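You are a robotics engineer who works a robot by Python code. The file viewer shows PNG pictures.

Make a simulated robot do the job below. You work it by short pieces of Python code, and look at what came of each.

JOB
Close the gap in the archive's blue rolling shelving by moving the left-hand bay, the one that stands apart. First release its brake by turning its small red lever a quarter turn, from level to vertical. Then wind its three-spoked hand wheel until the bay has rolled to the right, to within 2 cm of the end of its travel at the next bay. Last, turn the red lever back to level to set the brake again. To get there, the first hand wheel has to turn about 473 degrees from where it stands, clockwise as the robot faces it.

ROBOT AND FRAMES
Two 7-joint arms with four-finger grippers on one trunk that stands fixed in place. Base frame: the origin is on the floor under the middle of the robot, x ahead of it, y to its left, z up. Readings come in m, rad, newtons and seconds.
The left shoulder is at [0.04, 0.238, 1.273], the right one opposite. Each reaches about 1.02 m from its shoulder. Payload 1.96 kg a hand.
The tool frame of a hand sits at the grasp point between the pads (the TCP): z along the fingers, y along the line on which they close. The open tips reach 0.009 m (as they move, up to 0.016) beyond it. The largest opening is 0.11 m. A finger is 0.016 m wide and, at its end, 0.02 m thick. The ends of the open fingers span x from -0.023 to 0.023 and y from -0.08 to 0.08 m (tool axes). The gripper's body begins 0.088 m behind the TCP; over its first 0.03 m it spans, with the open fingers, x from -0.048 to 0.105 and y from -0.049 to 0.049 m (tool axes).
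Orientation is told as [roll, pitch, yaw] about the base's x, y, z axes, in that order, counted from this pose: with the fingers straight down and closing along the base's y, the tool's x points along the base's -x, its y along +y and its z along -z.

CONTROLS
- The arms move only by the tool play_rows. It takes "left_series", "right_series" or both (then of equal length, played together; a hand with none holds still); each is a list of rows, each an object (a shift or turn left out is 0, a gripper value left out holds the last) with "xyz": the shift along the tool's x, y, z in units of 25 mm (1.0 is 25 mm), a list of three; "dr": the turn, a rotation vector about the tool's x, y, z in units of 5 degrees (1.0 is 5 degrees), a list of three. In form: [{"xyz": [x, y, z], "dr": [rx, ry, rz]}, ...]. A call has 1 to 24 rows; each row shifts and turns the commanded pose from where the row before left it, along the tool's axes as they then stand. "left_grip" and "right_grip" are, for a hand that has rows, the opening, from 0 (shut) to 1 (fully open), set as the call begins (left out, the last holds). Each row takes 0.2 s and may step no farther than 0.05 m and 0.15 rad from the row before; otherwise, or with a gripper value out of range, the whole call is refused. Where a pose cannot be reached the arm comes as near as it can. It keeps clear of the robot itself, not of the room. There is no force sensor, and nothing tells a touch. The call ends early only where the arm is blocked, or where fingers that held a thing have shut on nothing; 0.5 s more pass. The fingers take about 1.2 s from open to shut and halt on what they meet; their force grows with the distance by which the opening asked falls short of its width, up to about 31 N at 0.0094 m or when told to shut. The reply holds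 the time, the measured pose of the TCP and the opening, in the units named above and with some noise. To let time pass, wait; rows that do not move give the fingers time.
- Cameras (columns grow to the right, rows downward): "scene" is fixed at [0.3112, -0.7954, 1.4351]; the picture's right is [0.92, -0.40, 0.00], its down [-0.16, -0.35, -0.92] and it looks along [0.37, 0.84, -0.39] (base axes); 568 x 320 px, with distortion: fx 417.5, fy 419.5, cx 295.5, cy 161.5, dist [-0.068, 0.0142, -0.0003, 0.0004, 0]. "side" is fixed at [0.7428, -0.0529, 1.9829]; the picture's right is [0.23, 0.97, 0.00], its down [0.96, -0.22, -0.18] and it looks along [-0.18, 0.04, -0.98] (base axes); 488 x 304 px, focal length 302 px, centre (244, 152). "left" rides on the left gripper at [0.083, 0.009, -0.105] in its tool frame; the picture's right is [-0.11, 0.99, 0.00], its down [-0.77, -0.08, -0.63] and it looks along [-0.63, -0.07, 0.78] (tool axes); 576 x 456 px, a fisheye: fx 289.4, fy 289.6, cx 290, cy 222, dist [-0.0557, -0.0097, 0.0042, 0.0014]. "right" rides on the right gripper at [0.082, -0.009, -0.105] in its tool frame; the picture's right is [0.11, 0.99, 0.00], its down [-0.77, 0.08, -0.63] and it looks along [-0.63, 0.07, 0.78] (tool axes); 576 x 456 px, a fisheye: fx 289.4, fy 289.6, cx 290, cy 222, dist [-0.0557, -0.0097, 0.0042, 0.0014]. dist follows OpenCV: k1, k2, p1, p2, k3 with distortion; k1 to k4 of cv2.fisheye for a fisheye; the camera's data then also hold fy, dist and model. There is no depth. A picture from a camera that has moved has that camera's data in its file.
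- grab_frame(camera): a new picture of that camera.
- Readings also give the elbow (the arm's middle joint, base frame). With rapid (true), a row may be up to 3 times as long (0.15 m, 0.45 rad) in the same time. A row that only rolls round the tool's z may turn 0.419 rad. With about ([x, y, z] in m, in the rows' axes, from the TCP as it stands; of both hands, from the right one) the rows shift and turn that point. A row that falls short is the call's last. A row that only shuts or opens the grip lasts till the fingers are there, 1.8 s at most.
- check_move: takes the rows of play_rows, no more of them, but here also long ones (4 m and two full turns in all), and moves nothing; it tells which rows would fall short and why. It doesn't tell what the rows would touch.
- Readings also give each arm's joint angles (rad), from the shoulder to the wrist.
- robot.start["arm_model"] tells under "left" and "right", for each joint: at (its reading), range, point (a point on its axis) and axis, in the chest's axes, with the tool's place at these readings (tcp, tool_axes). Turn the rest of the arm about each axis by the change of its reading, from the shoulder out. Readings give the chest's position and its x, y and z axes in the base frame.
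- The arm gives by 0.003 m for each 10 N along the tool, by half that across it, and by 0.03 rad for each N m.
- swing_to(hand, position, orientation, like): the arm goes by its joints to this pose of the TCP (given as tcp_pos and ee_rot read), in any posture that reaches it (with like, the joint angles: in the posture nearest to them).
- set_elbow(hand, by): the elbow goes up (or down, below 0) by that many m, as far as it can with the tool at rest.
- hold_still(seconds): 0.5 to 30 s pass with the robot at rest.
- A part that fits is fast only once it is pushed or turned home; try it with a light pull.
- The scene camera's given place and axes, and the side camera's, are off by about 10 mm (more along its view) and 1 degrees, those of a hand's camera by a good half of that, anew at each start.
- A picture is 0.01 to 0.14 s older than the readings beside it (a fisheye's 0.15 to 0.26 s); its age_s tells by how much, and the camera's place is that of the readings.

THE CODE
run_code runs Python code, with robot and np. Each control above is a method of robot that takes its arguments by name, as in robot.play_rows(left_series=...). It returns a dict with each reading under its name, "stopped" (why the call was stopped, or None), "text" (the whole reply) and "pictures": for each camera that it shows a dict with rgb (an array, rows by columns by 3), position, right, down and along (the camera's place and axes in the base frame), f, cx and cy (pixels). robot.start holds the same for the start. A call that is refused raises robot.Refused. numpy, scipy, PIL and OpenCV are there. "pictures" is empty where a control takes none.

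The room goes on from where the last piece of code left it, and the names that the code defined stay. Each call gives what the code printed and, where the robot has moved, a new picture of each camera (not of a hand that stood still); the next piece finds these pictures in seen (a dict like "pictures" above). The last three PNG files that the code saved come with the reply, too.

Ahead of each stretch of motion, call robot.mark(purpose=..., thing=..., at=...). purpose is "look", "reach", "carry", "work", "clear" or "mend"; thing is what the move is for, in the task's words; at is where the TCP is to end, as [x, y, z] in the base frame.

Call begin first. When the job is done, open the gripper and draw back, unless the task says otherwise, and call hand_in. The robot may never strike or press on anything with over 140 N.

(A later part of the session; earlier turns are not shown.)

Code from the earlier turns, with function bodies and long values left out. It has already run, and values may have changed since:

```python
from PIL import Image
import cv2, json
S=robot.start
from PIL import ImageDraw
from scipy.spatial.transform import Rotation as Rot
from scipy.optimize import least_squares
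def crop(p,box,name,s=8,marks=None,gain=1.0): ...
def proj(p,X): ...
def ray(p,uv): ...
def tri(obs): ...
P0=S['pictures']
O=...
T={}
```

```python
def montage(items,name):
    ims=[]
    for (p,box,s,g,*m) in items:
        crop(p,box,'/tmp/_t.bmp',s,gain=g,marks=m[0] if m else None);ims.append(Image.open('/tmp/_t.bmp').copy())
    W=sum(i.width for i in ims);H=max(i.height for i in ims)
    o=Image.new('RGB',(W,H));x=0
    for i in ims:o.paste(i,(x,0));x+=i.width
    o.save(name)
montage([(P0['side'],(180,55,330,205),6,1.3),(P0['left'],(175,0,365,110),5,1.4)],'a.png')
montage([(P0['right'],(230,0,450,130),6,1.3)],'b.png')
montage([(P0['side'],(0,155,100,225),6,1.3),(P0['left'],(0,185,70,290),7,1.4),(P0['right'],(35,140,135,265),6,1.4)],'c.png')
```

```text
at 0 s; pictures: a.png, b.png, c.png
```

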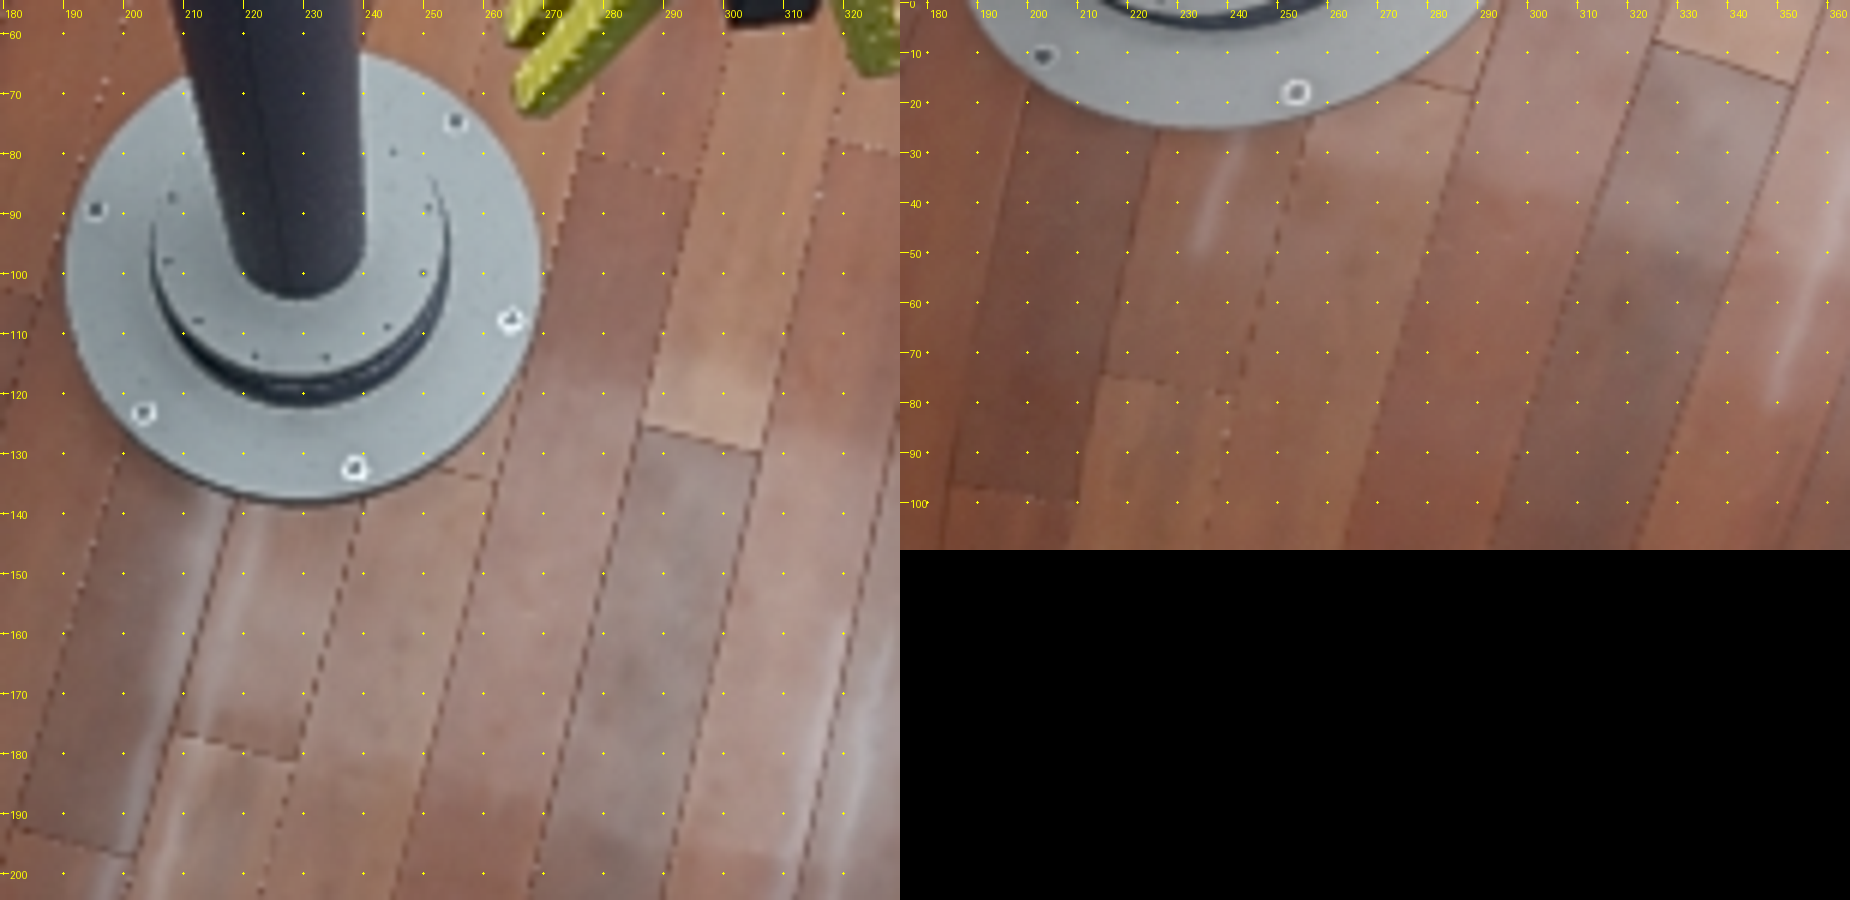

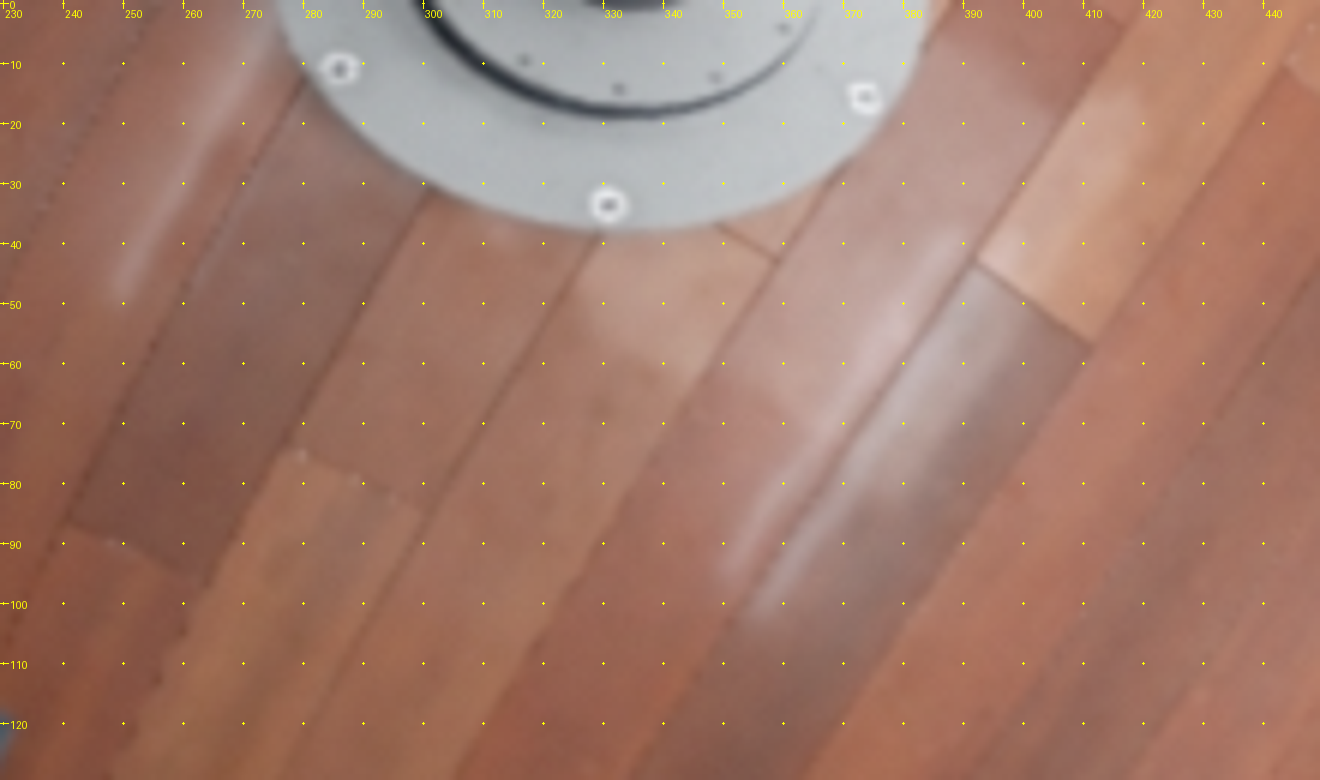

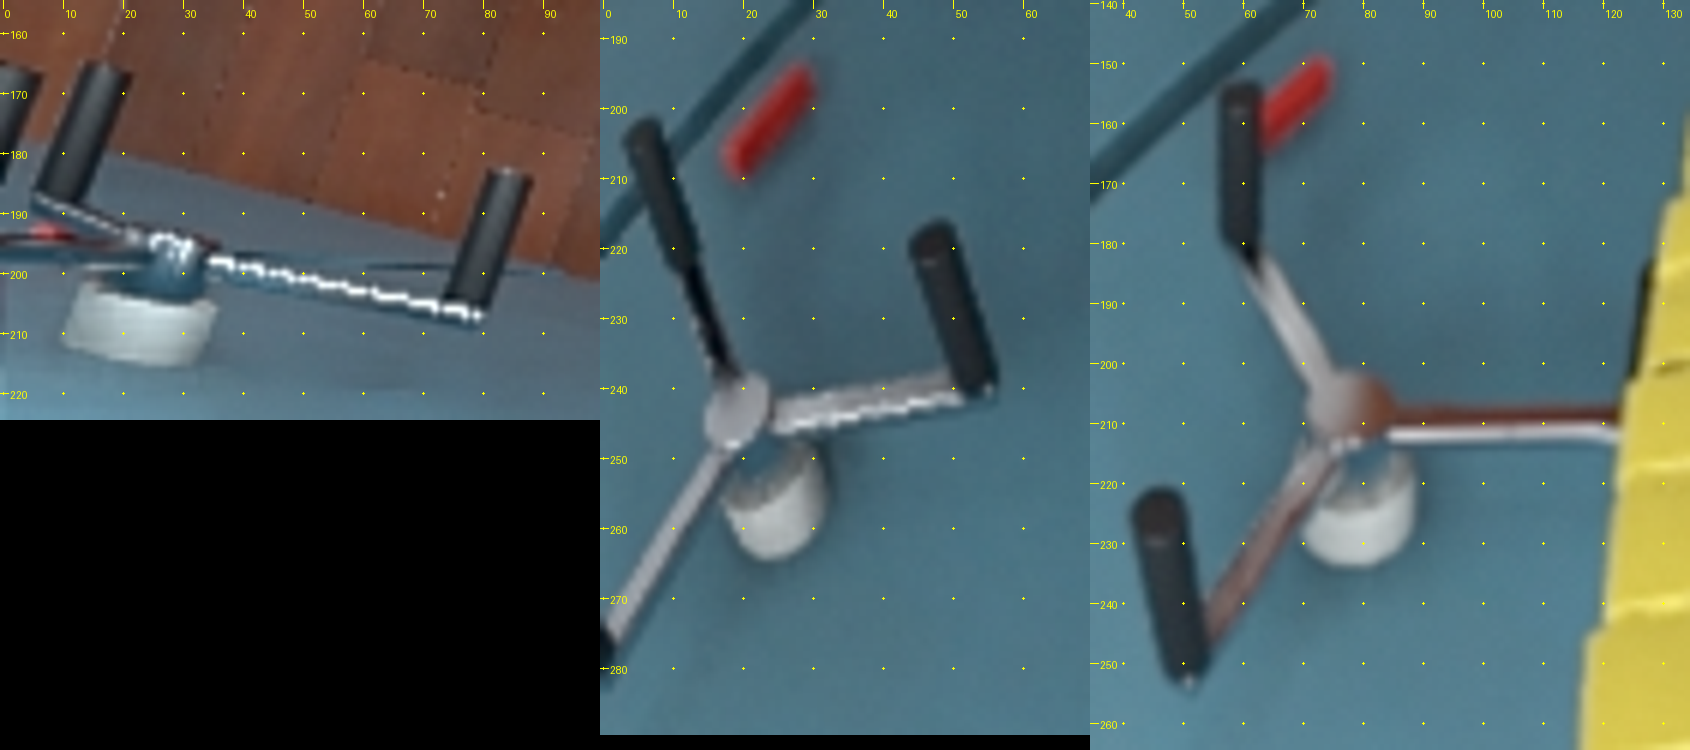

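```python
O.update({
'b0':{'side':(238.6,132.4),'left':(253.8,18),'right':(331,33.6)},
'b1':{'side':(264.6,107.6),'right':(373.6,15.5)},
'b2':{'side':(255.4,74.5)},
'b5':{'side':(203.4,123.1),'left':(203,10.6),'right':(286,11)},
'b4':{'side':(195.4,89.3)},
'f1':{'side':(286.5,125.5),'left':(325,7.7),'right':(392,42.7)},
'f2':{'side':(306.2,130),'left':(353.5,16.8),'right':(411.5,57)},
'f3':{'side':(262,134.7),'left':(289.3,18.2),'right':(359.2,43)},
'f4':{'side':(229,181.3),'left':(242.8,78.5),'right':(300.6,85)},
'f5':{'side':(202.3,197),'left':(209.8,99.3),'right':(263.8,96.5)},
'hub2':{'left':(19,243),'right':(77.6,206.3),'side':(29,193.5)},
'Bt2':{'left':(46.8,219),'side':(84.6,183.3)},
'Ct2':{'left':(5.3,204),'right':(59.6,155.7),'side':(17,165.5)},
'At2':{'right':(45.5,225)},
'lev2':{'left':(23.6,201.8)},
'lev2lo':{'left':(28,196.5),'right':(72.3,152.6)},
})
def adj(p,d):
    R=Rot.from_rotvec(d[3:]).as_matrix();B=np.stack([p['right'],p['down'],p['along']],1)
    q=dict(p);B2=B@R;q['position']=p['position']+B@d[:3];q['right'],q['down'],q['along']=B2.T;return q
cams=['scene','side','left','right']
Z=np.array([0,0,1.])
def axes(psi): return np.array([np.cos(psi),np.sin(psi),0]),np.array([np.sin(psi),-np.cos(psi),0])
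init=dict(psi=-.45,hx=.9,hy=0,hz=1.04,R=.14,a=.6,dt=-.07,db=.005,lu=.17,lz=-.245,ld=.045,pd=.075,w=.27,pz=0.02,D=.8,rb=.23,zb=.02,ab=0,a2=.6,l2u=.2,l2z=-.25,l2lo=-.28)
for f in ['f1','f2','f3','f4','f5']:
    X,_=tri([(P0[c],np.array(uv)) for c,uv in O[f].items()]);init[f+'x']=X[0];init[f+'y']=X[1];print(f,X)
keys=list(init)
def model(m):
    n,u=axes(m['psi']);H=np.array([m['hx'],m['hy'],m['hz']]);M={'hub':H}
    H2=H+u*m['D'];M['hub2']=H2
    for i,k in enumerate('ACB'):
        a=m['a']+i*2*np.pi/3;r=m['R']*(np.sin(a)*u+np.cos(a)*Z)
        M[k+'t']=H+r+n*m['dt'];M[k+'b']=H+r+n*m['db']
        a=m['a2']+i*2*np.pi/3;r=m['R']*(np.sin(a)*u+np.cos(a)*Z);M[k+'t2']=H2+r+n*m['dt']
    M['lev']=H+u*m['lu']+Z*m['lz']+n*m['ld']
    M['lev2']=H2+u*m['l2u']+Z*m['l2z']+n*m['ld'];M['lev2lo']=H2+u*m['l2u']+Z*m['l2lo']+n*m['ld']
    b=H+n*m['pd'];b[2]=m['pz']
    M['c1']=b+u*m['w'];M['c2']=b-u*m['w'];M['c3']=b+u*(m['D']-m['w'])
    for i in range(6):
        a=m['ab']+i*np.pi/3;M['b%d'%i]=np.array([m['rb']*np.cos(a),m['rb']*np.sin(a),m['zb']])
    for f in ['f1','f2','f3','f4','f5']:M[f]=np.array([m[f+'x'],m[f+'y'],0])
    return M
sig={'scene':[.008,.008,.015]+[.012]*3,'side':[.008,.008,.015]+[.012]*3,'left':[.004,.004,.006]+[.008]*3,'right':[.004,.004,.006]+[.008]*3}
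def res(x,show=False):
    m=dict(zip(keys,x));d=x[len(keys):].reshape(4,6);M=model(m)
    C={c:adj(P0[c],d[i]) for i,c in enumerate(cams)}
    r=[]
    for k,o in O.items():
        for c,uv in o.items():
            e=proj(C[c],M[k])[0]-uv;r+=list(e/.5)
            if show and np.abs(e).max()>.7:print(k,c,e)
    for i,c in enumerate(cams):r+=list(d[i]/sig[c])
    return np.array(r)
sol=least_squares(res,np.r_[[init[k] for k in keys],np.zeros(24)],loss='soft_l1',x_scale=.01)
res(sol.x,True);sd=np.sqrt(np.diag(np.linalg.inv(sol.jac.T@sol.jac)))
for k,v,s in zip(keys,sol.x,sd):print(k,round(v,4),round(s,4))
print(sol.x[len(keys):].reshape(4,6))
```

```text
f1 [ 0.2467  0.3625 -0.0795]
f2 [ 0.3104  0.4943 -0.0908]
f3 [ 0.2776  0.1765 -0.0648]
f4 [ 0.5448 -0.1208 -0.0608]
f5 [ 0.6068 -0.3158 -0.0435]
At right [-0.2164 -0.8373]
Ab scene [-0.8558  0.1864]
Bb side [-0.1712  0.9464]
c2 side [-1.0766 -0.5552]
c3 side [ 0.6552 -0.7812]
f4 right [ 0.9772 -0.0366]
hub2 right [-0.0527  0.9998]
psi -0.4683 0.0047
hx 0.8974 0.0042
hy -0.0062 0.004
hz 1.0479 0.0038
R 0.1393 0.0008
a 0.6447 0.0031
dt -0.0688 0.0011
db 0.0066 0.0012
lu 0.1692 0.0014
lz -0.2396 0.0022
ld 0.0482 0.0016
pd 0.0628 0.0033
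w 0.266 0.002
pz 0.0269 0.0076
D 0.7771 0.0044
rb 0.2433 0.0018
zb 0.0571 0.0079
ab 0.0351 0.0065
a2 -0.0041 0.0071
l2u 0.2001 0.0029
l2z -0.2096 0.0031
l2lo -0.2434 0.0029
f1x 0.2512 0.0035
f1y 0.3367 0.0028
f2x 0.3124 0.0039
f2y 0.4595 0.0027
f3x 0.2801 0.0032
f3y 0.1618 0.0023
f4x 0.5381 0.0031
f4y -0.1238 0.0038
f5x 0.6006 0.0037
f5y -0.3153 0.0039
[[-0.0009 -0.0001  0.0228  0.0019  0.0115  0.0005]
 [ 0.0002 -0.0006 -0.0022  0.0052 -0.0092 -0.0067]
 [-0.0004 -0.0031  0.002  -0.0043 -0.0043 -0.0037]
 [-0.0033  0.0026 -0.0038 -0.003   0.002   0.0025]]
at 0 s; pictures: none, as the robot has not moved
```

```python
m0=dict(zip(keys,sol.x));dC=dict(zip(cams,sol.x[len(keys):].reshape(4,6)))
n,u=axes(m0['psi']);H=np.array([m0['hx'],m0['hy'],m0['hz']])
def W(a,z,d): return H+u*a+Z*z+n*d
R0=np.diag([-1.,1,-1])
def Rof(rpy): return Rot.from_euler('xyz',rpy).as_matrix()@R0
def rpyof(R): return Rot.from_matrix(R@R0.T).as_euler('xyz')
def pose(r,h): return np.array(r[h+'_tcp_pos']),Rof(r[h+'_ee_rot'])
AM=S['arm_model'];chest=np.array(S['chest position'])
def fk(h,q,full=False):
    a=AM[h];R=np.eye(3);t=np.zeros(3);pts=[];ax=[]
    for i in range(7):
        p=np.array(a['point'][i]);w=np.array(a['axis'][i]);w=w/np.linalg.norm(w)
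        pts.append(R@p+t+chest);ax.append(R@w)
        Ri=Rot.from_rotvec(w*(q[i]-a['at'][i])).as_matrix()
        t=R@(p-Ri@p)+t;R=R@Ri
    P=R@np.array(a['tcp'])+t+chest;RR=R@np.array(a['tool_axes']).T
    return (P,RR,np.array(pts),np.array(ax)) if full else (P,RR)
def ikstep(h,q,P,R,it=30):
    q=np.array(q,float);rg=np.array(AM[h]['range'])
    for _ in range(it):
        p,r,pts,ax=fk(h,q,True)
        e=np.r_[P-p,.3*Rot.from_matrix(R@r.T).as_rotvec()]
        if np.linalg.norm(e)<2e-4:break
        J=np.vstack([np.cross(ax,p-pts).T,.3*ax.T])
        q=np.clip(q+J.T@np.linalg.solve(J@J.T+1e-4*np.eye(6),e),rg[:,0],rg[:,1])
    return q,np.linalg.norm(e)
def rows(start,poses):
    p,R=start;out=[]
    for P,RR in poses:
        out.append({'xyz':(R.T@(P-p)/.025).tolist(),'dr':(Rot.from_matrix(R.T@RR).as_rotvec()/np.radians(5)).tolist()});p,R=P,RR
    return out
def interp(a,b,N):
    rv=Rot.from_matrix(a[1].T@b[1]).as_rotvec()
    return [(a[0]+(b[0]-a[0])*s,a[1]@Rot.from_rotvec(rv*s).as_matrix()) for s in np.arange(1,N+1)/N]
def Rface(deg):
    # tool z along n, tool x at clock angle deg (0 up, 90 right)
    a=np.radians(deg);x=np.sin(a)*u+np.cos(a)*Z;return np.stack([x,np.cross(n,x),n],1)
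def sim(h,q,poses,every=4):
    for i,(P,R) in enumerate(poses):
        q,e=ikstep(h,q,P,R)
        if i%every==every-1 or i==len(poses)-1:print(i,np.round(q,2),'elb',np.round(fk(h,q,True)[2][3],2),round(e,4))
    return q
print(Rof(S['left_ee_rot']).T)
for a0 in (90,-90):
    print('right, x at',a0)
    pre=(W(.18,-.24,-.08),Rface(a0));g=(W(.18,-.24,.045),Rface(a0));e=(W(.2,-.22,.045),Rface(a0+90))
    sim('right',S['right_joint angles'],interp(pose(S,'right'),pre,20)+interp(pre,g,4)+interp(g,e,8))
    print(robot.check_move(right_series=rows(pose(S,'right'),[pre,g,e]))['text'])
```

```text
[[-0.9956  0.0939  0.    ]
 [ 0.0939  0.9956 -0.003 ]
 [-0.0003 -0.003  -1.    ]]
right, x at 90
3 [ 2.1   0.61 -1.51  2.28 -2.03  2.34 -2.44] elb [ 0.37 -0.46  1.47] 0.0
7 [ 2.02  0.41 -1.9   2.27 -2.45  2.24 -2.46] elb [ 0.42 -0.39  1.45] 0.0
11 [ 1.88  0.16 -2.27  2.08 -2.81  2.16 -2.45] elb [ 0.47 -0.29  1.39] 0.0
15 [ 1.7  -0.13 -2.57  1.71 -2.86  1.98 -2.36] elb [ 0.48 -0.16  1.3 ] 0.0531
19 [ 1.33 -0.24 -2.57  1.11 -2.86  1.86 -2.54] elb [ 0.45 -0.11  1.14] 0.185
23 [ 1.08 -0.16 -2.57  0.39 -2.86  1.32 -2.57] elb [ 0.41 -0.15  1.04] 0.1388
27 [ 1.18 -0.13 -2.57  0.59 -2.86  1.43 -1.76] elb [ 0.43 -0.16  1.08] 0.15
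31 [ 1.24 -0.11 -2.57  0.73 -2.86  1.49 -0.96] elb [ 0.44 -0.17  1.11] 0.1572
right hand would fall short: row 1, 2, 3 (row 1: joint 3, 5 at its end (1 is at the shoulder); short by 0.192 m and 0.524 rad; another posture of the arm reaches the last pose)
right, x at -90
3 [ 1.89  0.82 -1.19  2.42 -2.02  2.1  -1.81] elb [ 0.34 -0.54  1.39] 0.0
7 [ 1.63  0.82 -1.43  2.51 -2.75  1.96 -1.37] elb [ 0.36 -0.54  1.3 ] 0.0173
11 [ 2.12  0.1  -2.57  2.42 -2.86  1.59  0.27] elb [ 0.43 -0.26  1.48] 0.1164
15 [ 1.83 -0.26 -2.57  1.99 -2.86  1.76  0.73] elb [ 0.45 -0.11  1.36] 0.2002
19 [ 1.33 -0.24 -2.57  1.11 -2.86  1.86  0.6 ] elb [ 0.45 -0.11  1.14] 0.185
23 [ 1.08 -0.16 -2.57  0.39 -2.86  1.32  0.57] elb [ 0.41 -0.15  1.04] 0.139
27 [ 1.18 -0.13 -2.57  0.59 -2.86  1.43  1.38] elb [ 0.43 -0.16  1.08] 0.15
31 [ 1.24 -0.11 -2.57  0.73 -2.86  1.49  2.18] elb [ 0.44 -0.17  1.11] 0.1571
right hand would fall short: row 1, 2, 3 (row 1: joint 4 at its end (1 is at the shoulder); short by 0.495 m and 1.606 rad; another posture of the arm reaches the last pose)
at 0 s; pictures: scene, side
```

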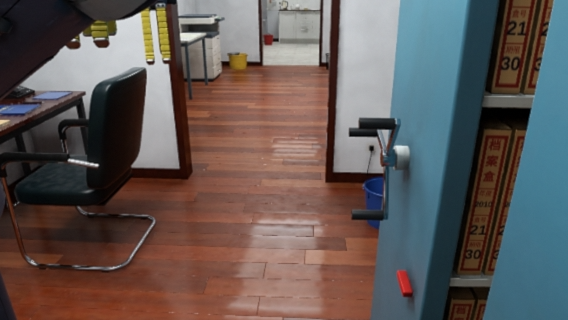

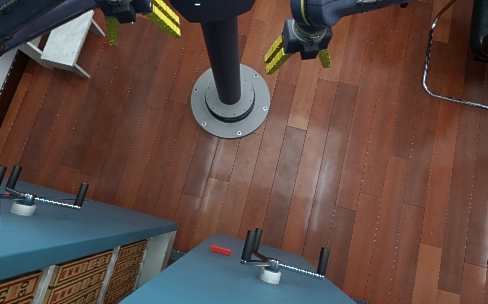

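```python
def rv(w,a): return Rot.from_rotvec(np.array(w)/np.linalg.norm(w)*a).as_matrix()
def allik(h,P,R,N=60,seed=0):
    rg=np.array(AM[h]['range']);rs=np.random.RandomState(seed);out=[]
    for _ in range(N):
        q=rs.uniform(rg[:,0],rg[:,1])*.8
        for Pp,Rp in interp(fk(h,q),(P,R),4): q,e=ikstep(h,q,Pp,Rp,4)
        q,e=ikstep(h,q,P,R,25)
        if e<1e-3: out.append(q)
    return out
import time;t=time.time()
for h,P,R in [('right',W(.18,-.24,.045),Rface(-90)),('left',W(.084,.111,-.03),Rface(180))]:
    L=allik(h,P,R,70);print(h)
    for q in sorted(L,key=lambda q:(q[5]>0,q[2])):print(np.round(q,2),np.round(fk(h,q,True)[2][3],2))
print(time.time()-t)
```

```text
right
[ 1.06 -0.11 -2.57  0.36  0.6  -1.31 -1.87] [ 0.41 -0.17  1.03]
[ 1.06 -0.11 -2.57  0.36  0.6  -1.31 -1.87] [ 0.41 -0.17  1.03]
[ 1.02 -0.07 -2.23  0.36  0.3  -1.32 -1.95] [ 0.4  -0.18  1.03]
[ 0.99 -0.06 -2.01  0.36  0.11 -1.31 -2.  ] [ 0.4  -0.18  1.02]
[ 0.92 -0.04 -1.58  0.36 -0.3  -1.26 -2.1 ] [ 0.39 -0.19  1.01]
[ 0.91 -0.04 -1.48  0.36 -0.4  -1.25 -2.13] [ 0.39 -0.19  1.  ]
[ 0.89 -0.04 -1.39  0.36 -0.49 -1.23 -2.15] [ 0.39 -0.19  1.  ]
[ 0.88 -0.05 -1.32  0.36 -0.56 -1.22 -2.16] [ 0.38 -0.19  1.  ]
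[ 0.87 -0.05 -1.24  0.36 -0.64 -1.2  -2.18] [ 0.38 -0.19  1.  ]
[ 0.85 -0.06 -1.12  0.36 -0.75 -1.17 -2.2 ] [ 0.38 -0.18  0.99]
[ 0.81 -0.09 -0.78  0.36 -1.1  -1.1  -2.25] [ 0.37 -0.18  0.99]
[ 0.78 -0.13 -0.48  0.36 -1.43 -1.02 -2.28] [ 0.37 -0.17  0.98]
[ 0.77 -0.15 -0.34  0.36 -1.59 -0.99 -2.28] [ 0.37 -0.16  0.98]
[ 0.76 -0.17 -0.15  0.36 -1.79 -0.94 -2.28] [ 0.36 -0.16  0.98]
[ 0.76 -0.24  0.23  0.36 -2.25 -0.87 -2.23] [ 0.36 -0.14  0.98]
[ 0.78 -0.28  0.54  0.36 -2.62 -0.84 -2.15] [ 0.36 -0.13  0.99]
[ 0.8  -0.3   0.69  0.36 -2.8  -0.83 -2.11] [ 0.36 -0.13  0.99]
[ 0.8  -0.3   0.73  0.36 -2.85 -0.83 -2.1 ] [ 0.36 -0.13  0.99]
[ 0.8  -0.3   0.73  0.36 -2.85 -0.83 -2.1 ] [ 0.36 -0.13  0.99]
[ 0.87 -0.34  1.23  0.36  2.86 -0.86 -1.95] [ 0.37 -0.12  1.01]
[ 0.99 -0.34  2.03  0.36  2.06 -1.   -1.78] [ 0.39 -0.12  1.03]
[ 1.06 -0.28  2.57  0.36  1.59 -1.12 -1.75] [ 0.4  -0.13  1.04]
[ 1.06 -0.28  2.57  0.36  1.59 -1.12 -1.75] [ 0.4  -0.13  1.04]
[ 1.06 -0.28  2.57  0.36  1.59 -1.12 -1.75] [ 0.4  -0.13  1.04]
[ 1.01 -0.07 -2.15  0.36  2.63  1.32  0.44] [ 0.4  -0.18  1.02]
[ 0.96 -0.04 -1.78  0.36  2.31  1.29  0.37] [ 0.4  -0.19  1.01]
[ 0.9  -0.04 -1.43  0.36  2.01  1.24  0.32] [ 0.39 -0.19  1.  ]
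[ 0.88 -0.04 -1.33  0.36  1.92  1.22  0.31] [ 0.38 -0.19  1.  ]
[ 0.83 -0.07 -0.97  0.36  1.62  1.14  0.29] [ 0.38 -0.18  0.99]
[ 0.82 -0.07 -0.9   0.36  1.55  1.12  0.29] [ 0.38 -0.18  0.99]
[ 0.8  -0.09 -0.72  0.36  1.39  1.08  0.3 ] [ 0.37 -0.18  0.99]
[ 0.79 -0.11 -0.56  0.36  1.25  1.04  0.31] [ 0.37 -0.17  0.98]
[ 0.78 -0.12 -0.5   0.36  1.19  1.03  0.31] [ 0.37 -0.17  0.98]
[ 0.77 -0.14 -0.37  0.36  1.06  0.99  0.33] [ 0.37 -0.16  0.98]
[ 0.77 -0.16 -0.26  0.36  0.96  0.97  0.35] [ 0.36 -0.16  0.98]
[ 0.77 -0.16 -0.25  0.36  0.94  0.96  0.35] [ 0.36 -0.16  0.98]
[ 0.77 -0.16 -0.24  0.36  0.94  0.96  0.35] [ 0.36 -0.16  0.98]
[ 0.77 -0.25  0.35  0.36  0.3   0.86  0.49] [ 0.36 -0.14  0.99]
[ 0.79 -0.29  0.6   0.36  0.02  0.84  0.57] [ 0.36 -0.13  0.99]
[ 0.8  -0.3   0.67  0.36 -0.07  0.83  0.59] [ 0.36 -0.13  0.99]
[ 0.81 -0.31  0.83  0.36 -0.25  0.83  0.64] [ 0.37 -0.12  1.  ]
[ 0.83 -0.33  0.94  0.36 -0.39  0.83  0.67] [ 0.37 -0.12  1.  ]
[ 0.85 -0.34  1.13  0.36 -0.61  0.84  0.72] [ 0.37 -0.12  1.  ]
[ 0.91 -0.35  1.47  0.36 -1.    0.89  0.79] [ 0.38 -0.12  1.01]
left
[ 1.91  0.02 -2.53  1.45  0.02 -1.08  3.  ] [0.47 0.23 1.39]
[ 1.54  0.28 -1.84  1.45 -0.07 -0.88  2.21] [0.47 0.33 1.25]
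[ 1.44  0.29 -1.67  1.45 -0.06 -0.84  2.02] [0.47 0.34 1.21]
[ 1.26  0.29 -1.37  1.45 -0.02 -0.77  1.66] [0.45 0.33 1.15]
[ 1.17  0.26 -1.23  1.45  0.01 -0.75  1.48] [0.45 0.32 1.12]
[ 1.13  0.25 -1.16  1.45  0.03 -0.73  1.39] [0.44 0.32 1.1 ]
[ 1.13  0.25 -1.16  1.45  0.03 -0.73  1.38] [0.44 0.32 1.1 ]
[ 0.97  0.15 -0.87  1.45  0.13 -0.7   0.98] [0.42 0.28 1.04]
[ 0.95  0.13 -0.83  1.45  0.15 -0.7   0.91] [0.41 0.27 1.03]
[ 0.9   0.08 -0.72  1.45  0.2  -0.7   0.75] [0.4  0.25 1.02]
[ 0.86  0.03 -0.63  1.45  0.25 -0.71  0.61] [0.39 0.23 1.  ]
[ 0.78 -0.1  -0.42  1.45  0.34 -0.73  0.29] [0.37 0.18 0.98]
[ 0.77 -0.13 -0.38  1.45  0.37 -0.74  0.22] [0.37 0.17 0.98]
[ 0.74 -0.21 -0.27  1.45  0.41 -0.76  0.06] [0.35 0.14 0.98]
[ 0.72 -0.3  -0.15  1.45  0.46 -0.79 -0.11] [0.34 0.1  0.98]
[ 0.72 -0.34 -0.09  1.45  0.48 -0.81 -0.19] [0.34 0.09 0.98]
[ 0.72 -0.4  -0.01  1.45  0.5  -0.84 -0.3 ] [0.33 0.07 0.99]
[ 0.72 -0.4  -0.01  1.45  0.5  -0.84 -0.3 ] [0.33 0.07 0.99]
[ 0.72 -0.4  -0.01  1.45  0.5  -0.84 -0.3 ] [0.33 0.07 0.99]
[ 0.72 -0.4  -0.01  1.45  0.5  -0.84 -0.3 ] [0.33 0.07 0.99]
[ 0.72 -0.4  -0.    1.45  0.5  -0.84 -0.3 ] [0.33 0.07 0.99]
[ 0.72 -0.4  -0.    1.45  0.5  -0.84 -0.3 ] [0.33 0.07 0.99]
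[ 1.36  0.3  -1.54  1.45  2.67  0.81 -1.7 ] [0.46 0.34 1.18]
0.7721588611602783
at 0 s; pictures: none, as the robot has not moved
```

```python
C0={c:adj(P0[c],dC[c]) for c in cams}
def loc(X): X=np.array(X)-H;return np.stack([X@u,X@Z,X@n],-1)
def onplane(p,uv,d):
    r=ray(p,uv);s=(d-(p['position']-H)@n)/(r@n);return loc(p['position']+s*r)
mk=lambda c:np.vstack([proj(C0[c],W(a,z,.066)) for a in (.266,.511,1.043,1.063,1.083) for z in np.arange(-1.0,.2,.15)])
montage([(P0['right'],(0,60,170,220),6,1.6,mk('right')),(P0['left'],(0,105,130,225),6,1.6,mk('left'))],'a.png')
def handpts(P,R):
    pts=[[x,y,.012] for x in(-.023,.023) for y in(-.08,.08)]+[[x,y,-.1] for x in(-.048,.105) for y in(-.05,.05)]
    return P+np.array(pts)@R.T
def swingsim(h,q0,q1):
    p0=fk(h,q0)[0];p1=fk(h,q1)[0];d=(p1-p0)/np.linalg.norm(p1-p0)
    for s in np.linspace(0,1,11):
        P,R=fk(h,np.array(q0)*(1-s)+q1*s);e=P-p0;e=e-d*(e@d)
        print(round(s,1),np.round(P,3),'loc',np.round(loc(P),3),'maxdepth',round(loc(handpts(P,R))[:,2].max(),3),'off',round(np.linalg.norm(e),3))
preR=(W(.18,-.24,-.10),Rface(-90))
qR,e=ikstep('right',[.9,.3,-1.3,1.1,-.5,-1.2,-2.1],*preR);print(qR,e,fk('right',qR,True)[2][3])
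swingsim('right',S['right_joint angles'],qR)
sim('right',qR,interp(preR,(W(.18,-.24,.045),Rface(-90)),8),2)
def hp(deg,k=.22/473,a0=37,d=-.035):
    a=np.radians(a0+deg);return W(k*deg+.14*np.sin(a),.14*np.cos(a),d)
preL=(hp(0,d=-.16),Rface(0))
qL,e=ikstep('left',[1.36,.5,-1.5,1.8,0,-1,-1.3],*preL);print(qL,e)
swingsim('left',S['left_joint angles'],qL)
sim('left',qL,interp(preL,(hp(0),Rface(0)),4)+[(hp(a),Rface(0)) for a in np.arange(10,481,10)],4)
```

```text
[ 0.657   0.1382 -1.2598  1.1003 -0.4002 -1.7048 -2.3334] 0.00013024739737995254 [ 0.3177 -0.268   0.9289]
0.0 [ 0.31  -0.191  1.38 ] loc [ 0.43   0.333 -0.44 ] maxdepth -0.377 off 0.0
0.1 [ 0.37  -0.108  1.364] loc [ 0.329  0.316 -0.424] maxdepth -0.34 off 0.087
0.2 [ 0.425 -0.024  1.356] loc [ 0.229  0.308 -0.413] maxdepth -0.313 off 0.177
0.3 [0.488 0.049 1.356] loc [ 0.136  0.308 -0.39 ] maxdepth -0.285 off 0.261
0.4 [0.567 0.098 1.351] loc [ 0.057  0.303 -0.342] maxdepth -0.248 off 0.331
0.5 [0.658 0.116 1.326] loc [-0.001  0.278 -0.268] maxdepth -0.191 off 0.376
0.6 [0.749 0.101 1.266] loc [-0.028  0.218 -0.181] maxdepth -0.131 off 0.385
0.7 [0.816 0.058 1.168] loc [-0.02   0.12  -0.102] maxdepth -0.061 off 0.348
0.8 [ 0.838 -0.003  1.044] loc [ 0.024 -0.004 -0.054] maxdepth -0.022 off 0.263
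0.9 [ 0.807 -0.067  0.916] loc [ 0.096 -0.132 -0.053] maxdepth -0.032 off 0.141
1.0 [ 0.727 -0.122  0.808] loc [ 0.18 -0.24 -0.1 ] maxdepth -0.088 off 0.0
1 [ 0.71  0.13 -1.28  0.99 -0.4  -1.62 -2.31] elb [ 0.34 -0.26  0.94] 0.0
3 [ 0.77  0.11 -1.3   0.86 -0.41 -1.52 -2.28] elb [ 0.35 -0.25  0.96] 0.0
5 [ 0.82  0.06 -1.33  0.68 -0.43 -1.41 -2.24] elb [ 0.37 -0.23  0.98] 0.0
7 [ 0.89 -0.04 -1.39  0.36 -0.48 -1.23 -2.15] elb [ 0.39 -0.19  1.  ] 0.0001
[ 1.2921  0.5142 -1.5133  1.93    0.0496 -1.0997 -1.2852] 3.51275174941473e-05
0.0 [0.421 0.146 1.303] loc [ 0.079  0.256 -0.494] maxdepth -0.431 off 0.0
0.1 [0.428 0.091 1.279] loc [ 0.125  0.231 -0.463] maxdepth -0.405 off 0.047
0.2 [0.429 0.033 1.267] loc [ 0.177  0.219 -0.435] maxdepth -0.38 off 0.097
0.3 [ 0.433 -0.022  1.27 ] loc [ 0.224  0.222 -0.408] maxdepth -0.354 off 0.143
0.4 [ 0.447 -0.067  1.284] loc [ 0.257  0.237 -0.375] maxdepth -0.315 off 0.179
0.5 [ 0.476 -0.098  1.301] loc [ 0.272  0.253 -0.334] maxdepth -0.268 off 0.2
0.6 [ 0.522 -0.112  1.311] loc [ 0.264  0.263 -0.287] maxdepth -0.219 off 0.203
0.7 [ 0.578 -0.109  1.304] loc [ 0.235  0.257 -0.238] maxdepth -0.174 off 0.184
0.8 [ 0.636 -0.088  1.276] loc [ 0.191  0.228 -0.196] maxdepth -0.142 off 0.142
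0.9 [ 0.686 -0.054  1.226] loc [ 0.138  0.178 -0.168] maxdepth -0.133 off 0.079
1.0 [ 0.717 -0.009  1.16 ] loc [ 0.084  0.112 -0.16 ] maxdepth -0.148 off 0.0
3 [ 1.35  0.31 -1.53  1.48 -0.04 -0.82 -1.29] elb [0.46 0.34 1.18] 0.0
7 [ 1.21  0.18 -1.53  1.42 -0.19 -0.9  -1.22] elb [0.45 0.29 1.12] 0.0
11 [ 1.07  0.13 -1.54  1.25 -0.47 -0.83 -1.07] elb [0.43 0.26 1.06] 0.0
15 [ 1.01  0.14 -1.55  1.08 -0.77 -0.71 -0.83] elb [0.41 0.27 1.04] 0.0
19 [ 1.03  0.22 -1.56  1.   -0.97 -0.61 -0.62] elb [0.42 0.3  1.05] 0.0
23 [ 1.12  0.32 -1.56  1.08 -0.9  -0.53 -0.66] elb [0.43 0.35 1.09] 0.0
27 [ 1.28  0.39 -1.63  1.26 -0.53 -0.57 -0.9 ] elb [0.44 0.38 1.15] 0.0
31 [ 1.45  0.36 -1.7   1.43 -0.15 -0.75 -1.06] elb [0.46 0.36 1.22] 0.0
35 [ 1.5   0.22 -1.69  1.52  0.07 -0.98 -1.12] elb [0.48 0.3  1.24] 0.0
39 [ 1.43  0.04 -1.68  1.48  0.1  -1.16 -1.1 ] elb [0.48 0.22 1.21] 0.0
43 [ 1.29 -0.11 -1.72  1.33 -0.02 -1.21 -1.03] elb [0.46 0.16 1.15] 0.0
47 [ 1.16 -0.16 -1.81  1.16 -0.21 -1.15 -0.89] elb [0.43 0.13 1.1 ] 0.0
51 [ 1.1  -0.12 -1.87  1.04 -0.38 -1.06 -0.74] elb [0.42 0.15 1.07] 0.0
at 0 s; pictures: a.png
```

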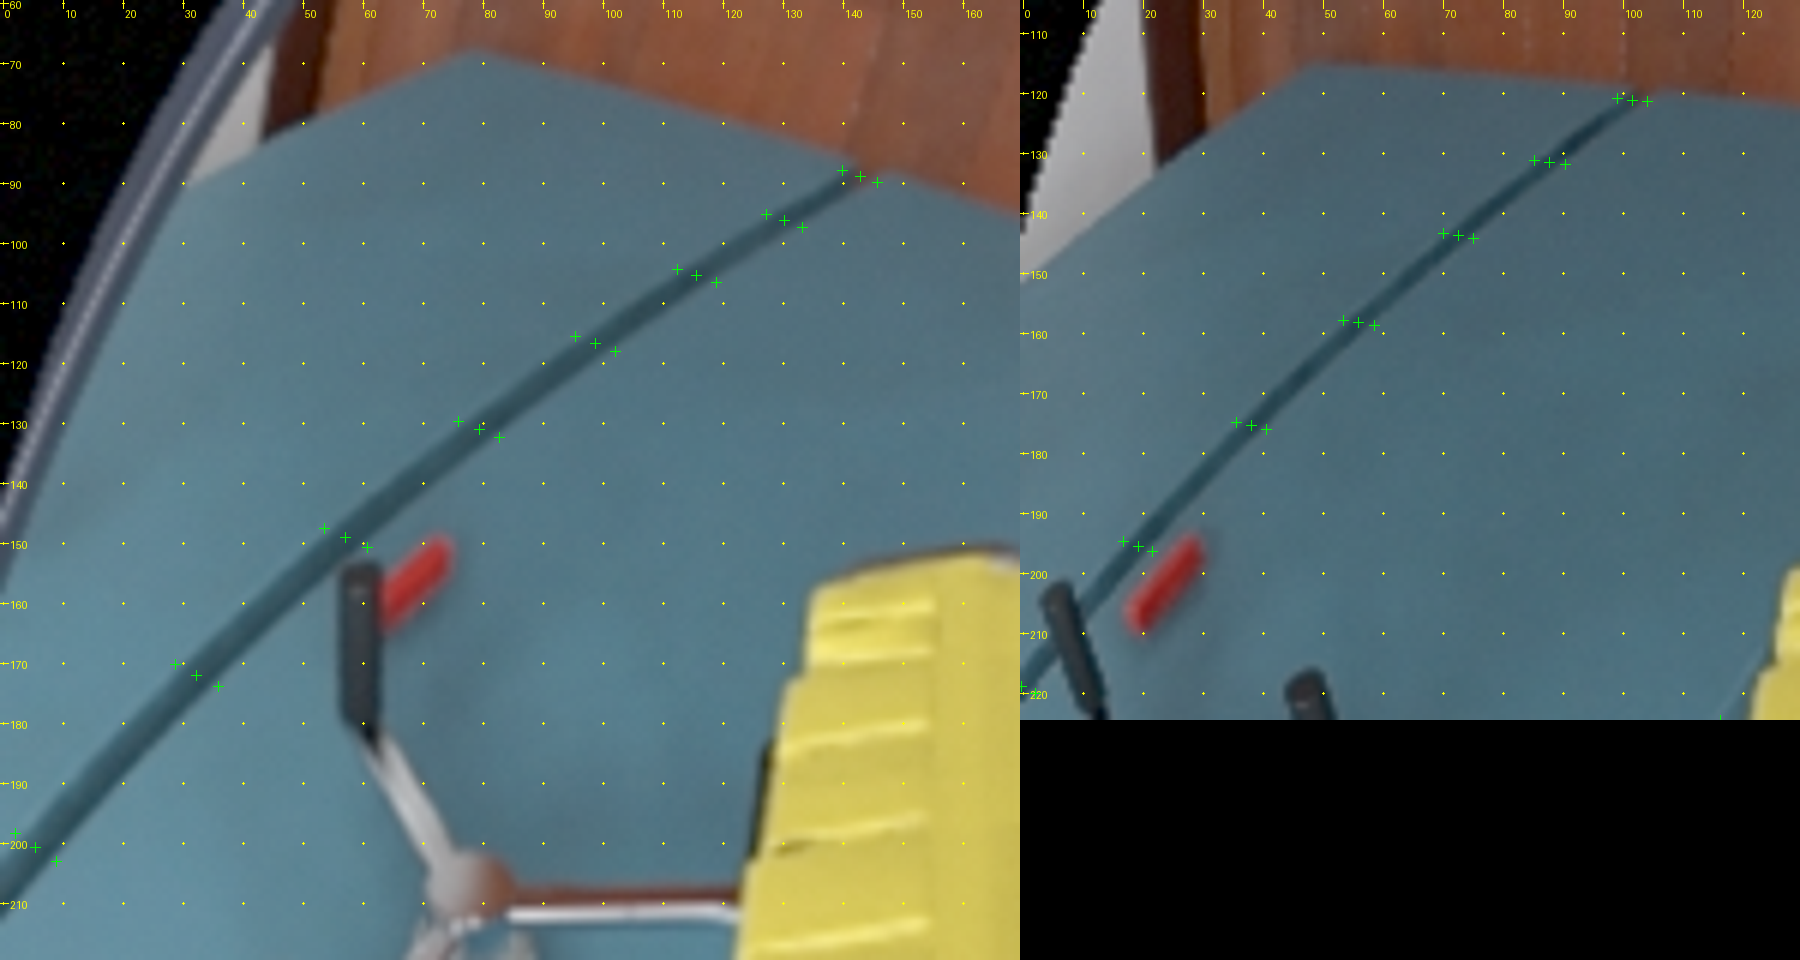

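```python
def plan(h,q0,qe,goal,N=12,q6min=.65,wj=.03,wr=.12):
    q0=np.array(q0);rg=np.array(AM[h]['range'])
    def f(x):
        Q=np.vstack([q0,x.reshape(N,7)]);F=[fk(h,q) for q in Q];r=[]
        for i in range(N):
            r+=list(F[i+1][0]-F[i][0]);r+=list(wr*Rot.from_matrix(F[i][1].T@F[i+1][1]).as_rotvec())
        r+=list(wj*np.diff(Q,axis=0).ravel())
        r+=list(10*(F[-1][0]-goal[0]));r+=list(5*Rot.from_matrix(F[-1][1].T@goal[1]).as_rotvec())
        if q6min is not None:r+=list(np.minimum(Q[1:,5]-q6min,0))
        r+=list(np.minimum(Q[1:]-rg[:,0]-.25,0).ravel())+list(np.maximum(Q[1:]-rg[:,1]+.25,0).ravel())
        r+=list(.05*(Q[1:,2]-np.linspace(q0[2],qe[2],N+1)[1:]))
        return np.array(r)
    x0=np.linspace(q0,qe,N+1)[1:].ravel()
    s=least_squares(f,x0,max_nfev=25)
    return np.vstack([q0,s.x.reshape(N,7)])
preR=(W(.175,-.24,-.085),Rface(-90))
qe,e=ikstep('right',[.66,.14,-1.2,1.1,1.8,1.7,.1],*preR);print(qe,e)
t=time.time();QR=plan('right',S['right_joint angles'],qe,preR);print(time.time()-t)
FR=[fk('right',q) for q in QR]
for i,q in enumerate(QR):print(np.round(q,2),np.round(FR[i][0],3),np.round(FR[i][1][:,2],2),np.round(loc(FR[i][0]),2),round(Rot.from_matrix(FR[i][1].T@FR[max(i-1,0)][1]).magnitude(),2))
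g=(W(.175,-.24,.045),Rface(-90));e_=(W(.2,-.215,.045),Rface(0))
print(robot.check_move(right_series=rows(pose(S,'right'),FR[1:-1]+[preR,g,e_]))['text'])
```

```text
[ 0.6901  0.1248 -1.2811  1.0399  1.7417  1.6754 -0.1869] 8.26078488020425e-05
3.0785748958587646
[ 2.15  0.73 -1.17  2.17 -1.64  2.42 -2.28] [ 0.31  -0.191  1.38 ] [ 0.  0. -1.] [ 0.43  0.33 -0.44] 0.0
[ 1.88  0.69 -1.19  2.   -1.55  2.51 -2.29] [ 0.337 -0.181  1.339] [-0.47  0.03 -0.88] [ 0.41  0.29 -0.42] 0.5
[ 1.61  0.64 -1.21  1.83 -1.43  2.59 -2.27] [ 0.364 -0.17   1.298] [-0.82  0.09 -0.56] [ 0.39  0.25 -0.4 ] 0.5
[ 1.35  0.6  -1.21  1.68 -1.24  2.61 -2.19] [ 0.391 -0.161  1.257] [-0.98  0.15 -0.11] [ 0.37  0.21 -0.38] 0.49
[ 1.09  0.54 -1.17  1.55 -1.02  2.61 -2.02] [ 0.422 -0.152  1.215] [-0.92  0.15  0.36] [ 0.34  0.17 -0.36] 0.48
[ 0.87  0.44 -1.11  1.44 -0.79  2.61 -1.81] [ 0.457 -0.147  1.171] [-0.69  0.07  0.72] [ 0.32  0.12 -0.33] 0.45
[ 0.73  0.34 -1.09  1.33 -0.54  2.61 -1.61] [ 0.496 -0.143  1.124] [-0.39 -0.09  0.92] [ 0.3   0.08 -0.3 ] 0.4
[ 0.65  0.25 -1.11  1.23 -0.26  2.61 -1.41] [ 0.536 -0.14   1.073] [-0.08 -0.25  0.96] [ 0.28  0.03 -0.26] 0.36
[ 0.62  0.18 -1.17  1.15  0.08  2.58 -1.2 ] [ 0.577 -0.137  1.021] [ 0.21 -0.4   0.89] [ 0.26 -0.03 -0.23] 0.33
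[ 0.62  0.13 -1.21  1.1   0.48  2.44 -0.93] [ 0.619 -0.134  0.968] [ 0.45 -0.5   0.74] [ 0.24 -0.08 -0.19] 0.32
[ 0.62  0.11 -1.25  1.08  0.91  2.23 -0.65] [ 0.66  -0.131  0.915] [ 0.65 -0.54  0.53] [ 0.22 -0.13 -0.16] 0.31
[ 0.64  0.11 -1.26  1.07  1.33  1.97 -0.4 ] [ 0.701 -0.127  0.862] [ 0.8  -0.53  0.27] [ 0.2  -0.19 -0.12] 0.3
[ 0.68  0.12 -1.26  1.04  1.73  1.66 -0.19] [ 0.742 -0.124  0.808] [ 0.89 -0.45  0.  ] [ 0.18 -0.24 -0.09] 0.3
every row is in reach
at 0 s; pictures: scene, side
```

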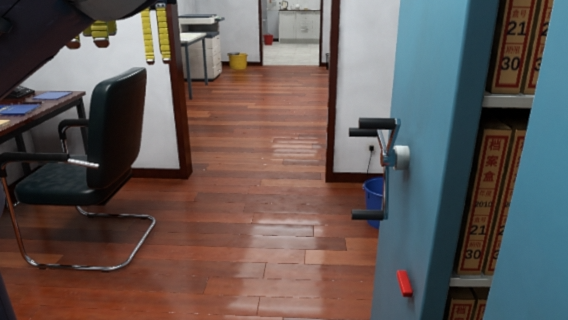

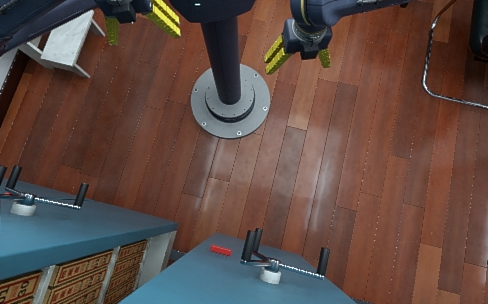

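```python
def plan(h,q0,qe,goal,N=12,q6min=.65,wj=.03,wr=.15,dip=True):
    q0=np.array(q0);rg=np.array(AM[h]['range'])
    def f(x):
        Q=np.vstack([q0,x.reshape(N,7)]);F=[fk(h,q) for q in Q];r=[]
        for i in range(N):
            r+=list(F[i+1][0]-F[i][0]);r+=list(wr*Rot.from_matrix(F[i][1].T@F[i+1][1]).as_rotvec())
        r+=list(wj*np.diff(Q,axis=0).ravel())
        r+=list(3*(F[-1][0]-goal[0]));r+=list(2*Rot.from_matrix(F[-1][1].T@goal[1]).as_rotvec())
        if q6min is not None:r+=list(np.minimum(Q[1:,5]-q6min,0))
        r+=list(np.minimum(Q[1:]-rg[:,0]-.25,0).ravel())+list(np.maximum(Q[1:]-rg[:,1]+.25,0).ravel())
        r+=list(.05*(Q[1:,2]-np.linspace(q0[2],qe[2],N+1)[1:]))
        return np.array(r)
    x0=np.linspace(q0,qe,N+1)
    if dip:
        s=np.linspace(0,1,N+1);x0[:,5]=np.interp(s,[0,.45,.75,1],[q0[5],.7,.7,qe[5]])
    s=least_squares(f,x0[1:].ravel(),max_nfev=40)
    return np.vstack([q0,s.x.reshape(N,7)])
def showplan(h,Q):
    F=[fk(h,q) for q in Q]
    for i,q in enumerate(Q):print(np.round(q,2),np.round(F[i][0],3),np.round(F[i][1][:,2],2),np.round(loc(F[i][0]),2),round(Rot.from_matrix(F[i][1].T@F[max(i-1,0)][1]).magnitude(),2),round(loc(handpts(*F[i]))[:,2].max(),3))
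    return F
QR=plan('right',S['right_joint angles'],qe,preR,q6min=.8)
FR=showplan('right',QR)
print(robot.check_move(right_series=rows(pose(S,'right'),FR[1:-1]+[preR,g,e_]))['text'])
```

```text
[ 2.15  0.73 -1.17  2.17 -1.64  2.42 -2.28] [ 0.31  -0.191  1.38 ] [ 0.  0. -1.] [ 0.43  0.33 -0.44] 0.0 -0.377
[ 1.89  0.67 -1.19  2.01 -1.55  2.52 -2.31] [ 0.331 -0.179  1.343] [-0.46  0.01 -0.89] [ 0.41  0.29 -0.43] 0.48 -0.329
[ 1.63  0.62 -1.21  1.86 -1.42  2.59 -2.29] [ 0.353 -0.166  1.305] [-0.82  0.04 -0.58] [ 0.39  0.26 -0.41] 0.48 -0.295
[ 1.38  0.58 -1.21  1.73 -1.23  2.61 -2.21] [ 0.375 -0.154  1.268] [-0.99  0.08 -0.14] [ 0.37  0.22 -0.4 ] 0.48 -0.281
[ 1.1   0.5  -1.14  1.62 -1.02  2.61 -2.02] [ 0.402 -0.145  1.23 ] [-0.94  0.06  0.32] [ 0.35  0.18 -0.38] 0.47 -0.25
[ 0.85  0.4  -1.04  1.51 -0.81  2.61 -1.79] [ 0.436 -0.139  1.188] [-0.73 -0.04  0.68] [ 0.33  0.14 -0.35] 0.44 -0.209
[ 0.7   0.29 -1.01  1.4  -0.57  2.61 -1.58] [ 0.476 -0.136  1.141] [-0.43 -0.19  0.88] [ 0.31  0.09 -0.32] 0.39 -0.189
[ 0.62  0.21 -1.04  1.3  -0.3   2.61 -1.4 ] [ 0.519 -0.135  1.089] [-0.12 -0.34  0.93] [ 0.29  0.04 -0.28] 0.36 -0.184
[ 0.61  0.16 -1.12  1.22  0.02  2.61 -1.23] [ 0.562 -0.133  1.035] [ 0.17 -0.47  0.87] [ 0.26 -0.01 -0.24] 0.33 -0.163
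[ 0.61  0.13 -1.19  1.16  0.43  2.49 -0.98] [ 0.606 -0.131  0.98 ] [ 0.43 -0.55  0.72] [ 0.24 -0.07 -0.2 ] 0.31 -0.133
[ 0.62  0.11 -1.24  1.13  0.88  2.28 -0.7 ] [ 0.65  -0.129  0.925] [ 0.64 -0.57  0.51] [ 0.22 -0.12 -0.17] 0.3 -0.11
[ 0.64  0.12 -1.26  1.12  1.31  2.01 -0.44] [ 0.694 -0.126  0.869] [ 0.8  -0.54  0.27] [ 0.2  -0.18 -0.13] 0.3 -0.092
[ 0.68  0.14 -1.26  1.08  1.72  1.69 -0.22] [ 0.737 -0.124  0.814] [ 0.89 -0.45  0.  ] [ 0.18 -0.23 -0.09] 0.3 -0.077
every row is in reach
at 0 s; pictures: scene, side
```

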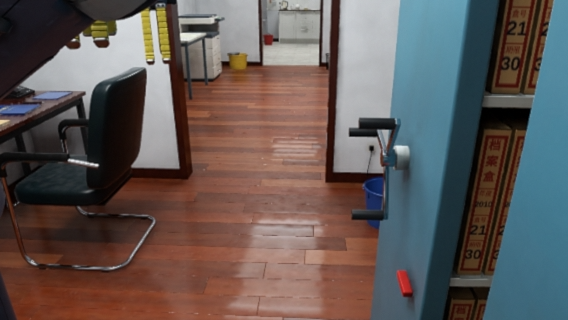

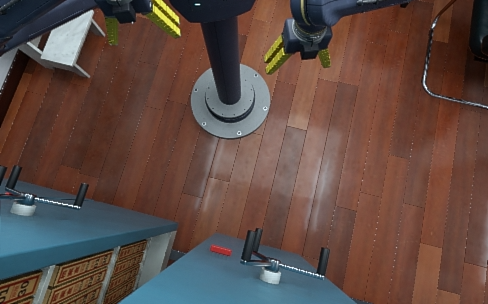

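```python
qe,e=ikstep('right',qR,*preR)
QR=plan('right',S['right_joint angles'],qe,preR,q6min=None,dip=False,wj=.05)
FR=showplan('right',QR)
print(robot.check_move(right_series=rows(pose(S,'right'),FR[1:-1]+[preR,g,e_]))['text'])
```

```text
[ 2.15  0.73 -1.17  2.17 -1.64  2.42 -2.28] [ 0.31  -0.191  1.38 ] [ 0.  0. -1.] [ 0.43  0.33 -0.44] 0.0 -0.377
[ 2.01  0.86 -1.17  2.23 -1.62  2.12 -2.21] [ 0.353 -0.191  1.333] [ 0.04  0.21 -0.98] [ 0.41  0.28 -0.4 ] 0.21 -0.334
[ 1.84  0.99 -1.19  2.26 -1.62  1.81 -2.18] [ 0.395 -0.191  1.285] [ 0.09  0.4  -0.91] [ 0.39  0.24 -0.36] 0.21 -0.293
[ 1.66  1.09 -1.2   2.26 -1.6   1.48 -2.18] [ 0.437 -0.19   1.236] [ 0.14  0.58 -0.8 ] [ 0.37  0.19 -0.33] 0.21 -0.255
[ 1.45  1.17 -1.22  2.26 -1.59  1.1  -2.19] [ 0.475 -0.189  1.187] [ 0.23  0.72 -0.66] [ 0.35  0.14 -0.29] 0.22 -0.225
[ 1.24  1.2  -1.25  2.21 -1.52  0.71 -2.24] [ 0.512 -0.187  1.137] [ 0.33  0.81 -0.48] [ 0.34  0.09 -0.26] 0.22 -0.199
[ 1.06  1.17 -1.28  2.13 -1.38  0.33 -2.34] [ 0.548 -0.184  1.087] [ 0.44  0.85 -0.29] [ 0.32  0.04 -0.23] 0.23 -0.179
[ 0.9   1.09 -1.31  2.05 -1.17 -0.05 -2.49] [ 0.583 -0.178  1.038] [ 0.6   0.79 -0.13] [ 0.3  -0.01 -0.2 ] 0.24 -0.169
[ 0.77  0.96 -1.31  1.97 -0.96 -0.42 -2.62] [ 0.616 -0.169  0.99 ] [ 0.77  0.64 -0.02] [ 0.27 -0.06 -0.18] 0.26 -0.145
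[ 0.67  0.79 -1.29  1.87 -0.8  -0.77 -2.67] [ 0.649 -0.159  0.944] [0.91 0.41 0.04] [ 0.25 -0.1  -0.15] 0.28 -0.122
[ 0.61  0.59 -1.25  1.71 -0.69 -1.1  -2.65] [ 0.68  -0.148  0.899] [0.99 0.14 0.05] [ 0.22 -0.15 -0.13] 0.29 -0.102
[ 0.59  0.37 -1.2   1.46 -0.6  -1.38 -2.57] [ 0.71  -0.137  0.855] [ 0.99 -0.16  0.04] [ 0.2  -0.19 -0.11] 0.3 -0.087
[ 0.61  0.11 -1.12  1.08 -0.55 -1.59 -2.43] [ 0.739 -0.126  0.813] [ 0.89 -0.45 -0.  ] [ 0.18 -0.23 -0.09] 0.31 -0.075
every row is in reach
at 0 s; pictures: scene, side
```

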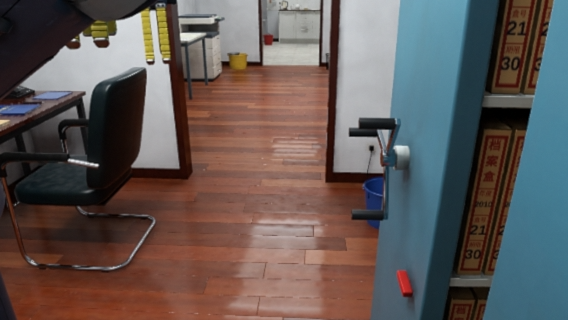

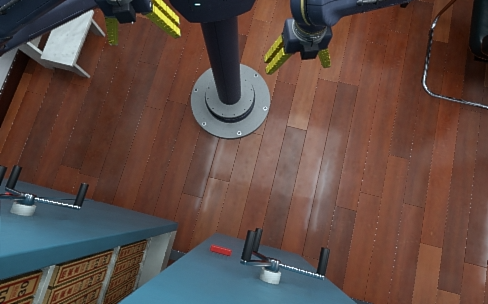

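```python
from scipy.spatial.transform import Slerp
def resample(F,N,ease=False):
    d=[max(np.linalg.norm(b[0]-a[0])/.05,Rot.from_matrix(a[1].T@b[1]).magnitude()/.15) for a,b in zip(F,F[1:])]
    s=np.r_[0,np.cumsum(d)];sl=Slerp(s,Rot.from_matrix([f[1] for f in F]));P=np.array([f[0] for f in F])
    w=np.ones(N)
    if ease:w[0]=w[-1]=.5
    t=np.minimum(np.cumsum(w)/w.sum()*s[-1],s[-1])
    return [(np.array([np.interp(x,s,P[:,j]) for j in range(3)]),sl(x).as_matrix()) for x in t]
path=resample([pose(S,'right')]+FR[1:-1]+[preR],22,True)
rw=rows(pose(S,'right'),path)
print(max(np.linalg.norm(r['dr']) for r in rw)*np.radians(5),max(np.linalg.norm(r['xyz']) for r in rw)*.025)
c=robot.check_move(right_series=rows(pose(S,'right'),path+[g,e_]))['text'];print(c)
if c.startswith('every row'):
    robot.mark(purpose='reach',thing='red brake lever',at=preR[0].tolist())
    r1=robot.play_rows(right_series=rw,right_grip=.5);print(r1['text'],r1['stopped']);print(loc(r1['right_tcp_pos']))
```

```text
0.1419614305150374 0.04236068333826227
every row is in reach
time_s: 5.8
left_tcp_pos: [0.4216, 0.1464, 1.3035]
left_ee_rot: [-0.003, 0.0, -0.094]
left_grip_width: 0.1099
left_joint angles: [2.114, 0.649, -1.506, 2.058, -1.719, 2.105, -2.494]
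left_elbow: [0.3585, 0.4845, 1.467]
right_tcp_pos: [0.7418, -0.1228, 0.8062]
right_ee_rot: [1.573, -0.001, -2.039]
right_grip_width: 0.056
right_joint angles: [0.623, 0.099, -1.136, 1.038, -0.545, -1.587, -2.402]
right_elbow: [0.3122, -0.2504, 0.9188]
right joints allow a turn about the tool's z of: [5.585, -1.396]
chest position: [-0.0007, 0.0003, 1.2733]
chest axes: [[1.0, 0.0, 0.0], [0.0, 1.0, -0.0001], [0.0, 0.0001, 1.0]] None
[ 0.1743 -0.2417 -0.0863]
at 6 s; pictures: scene, right, side
```

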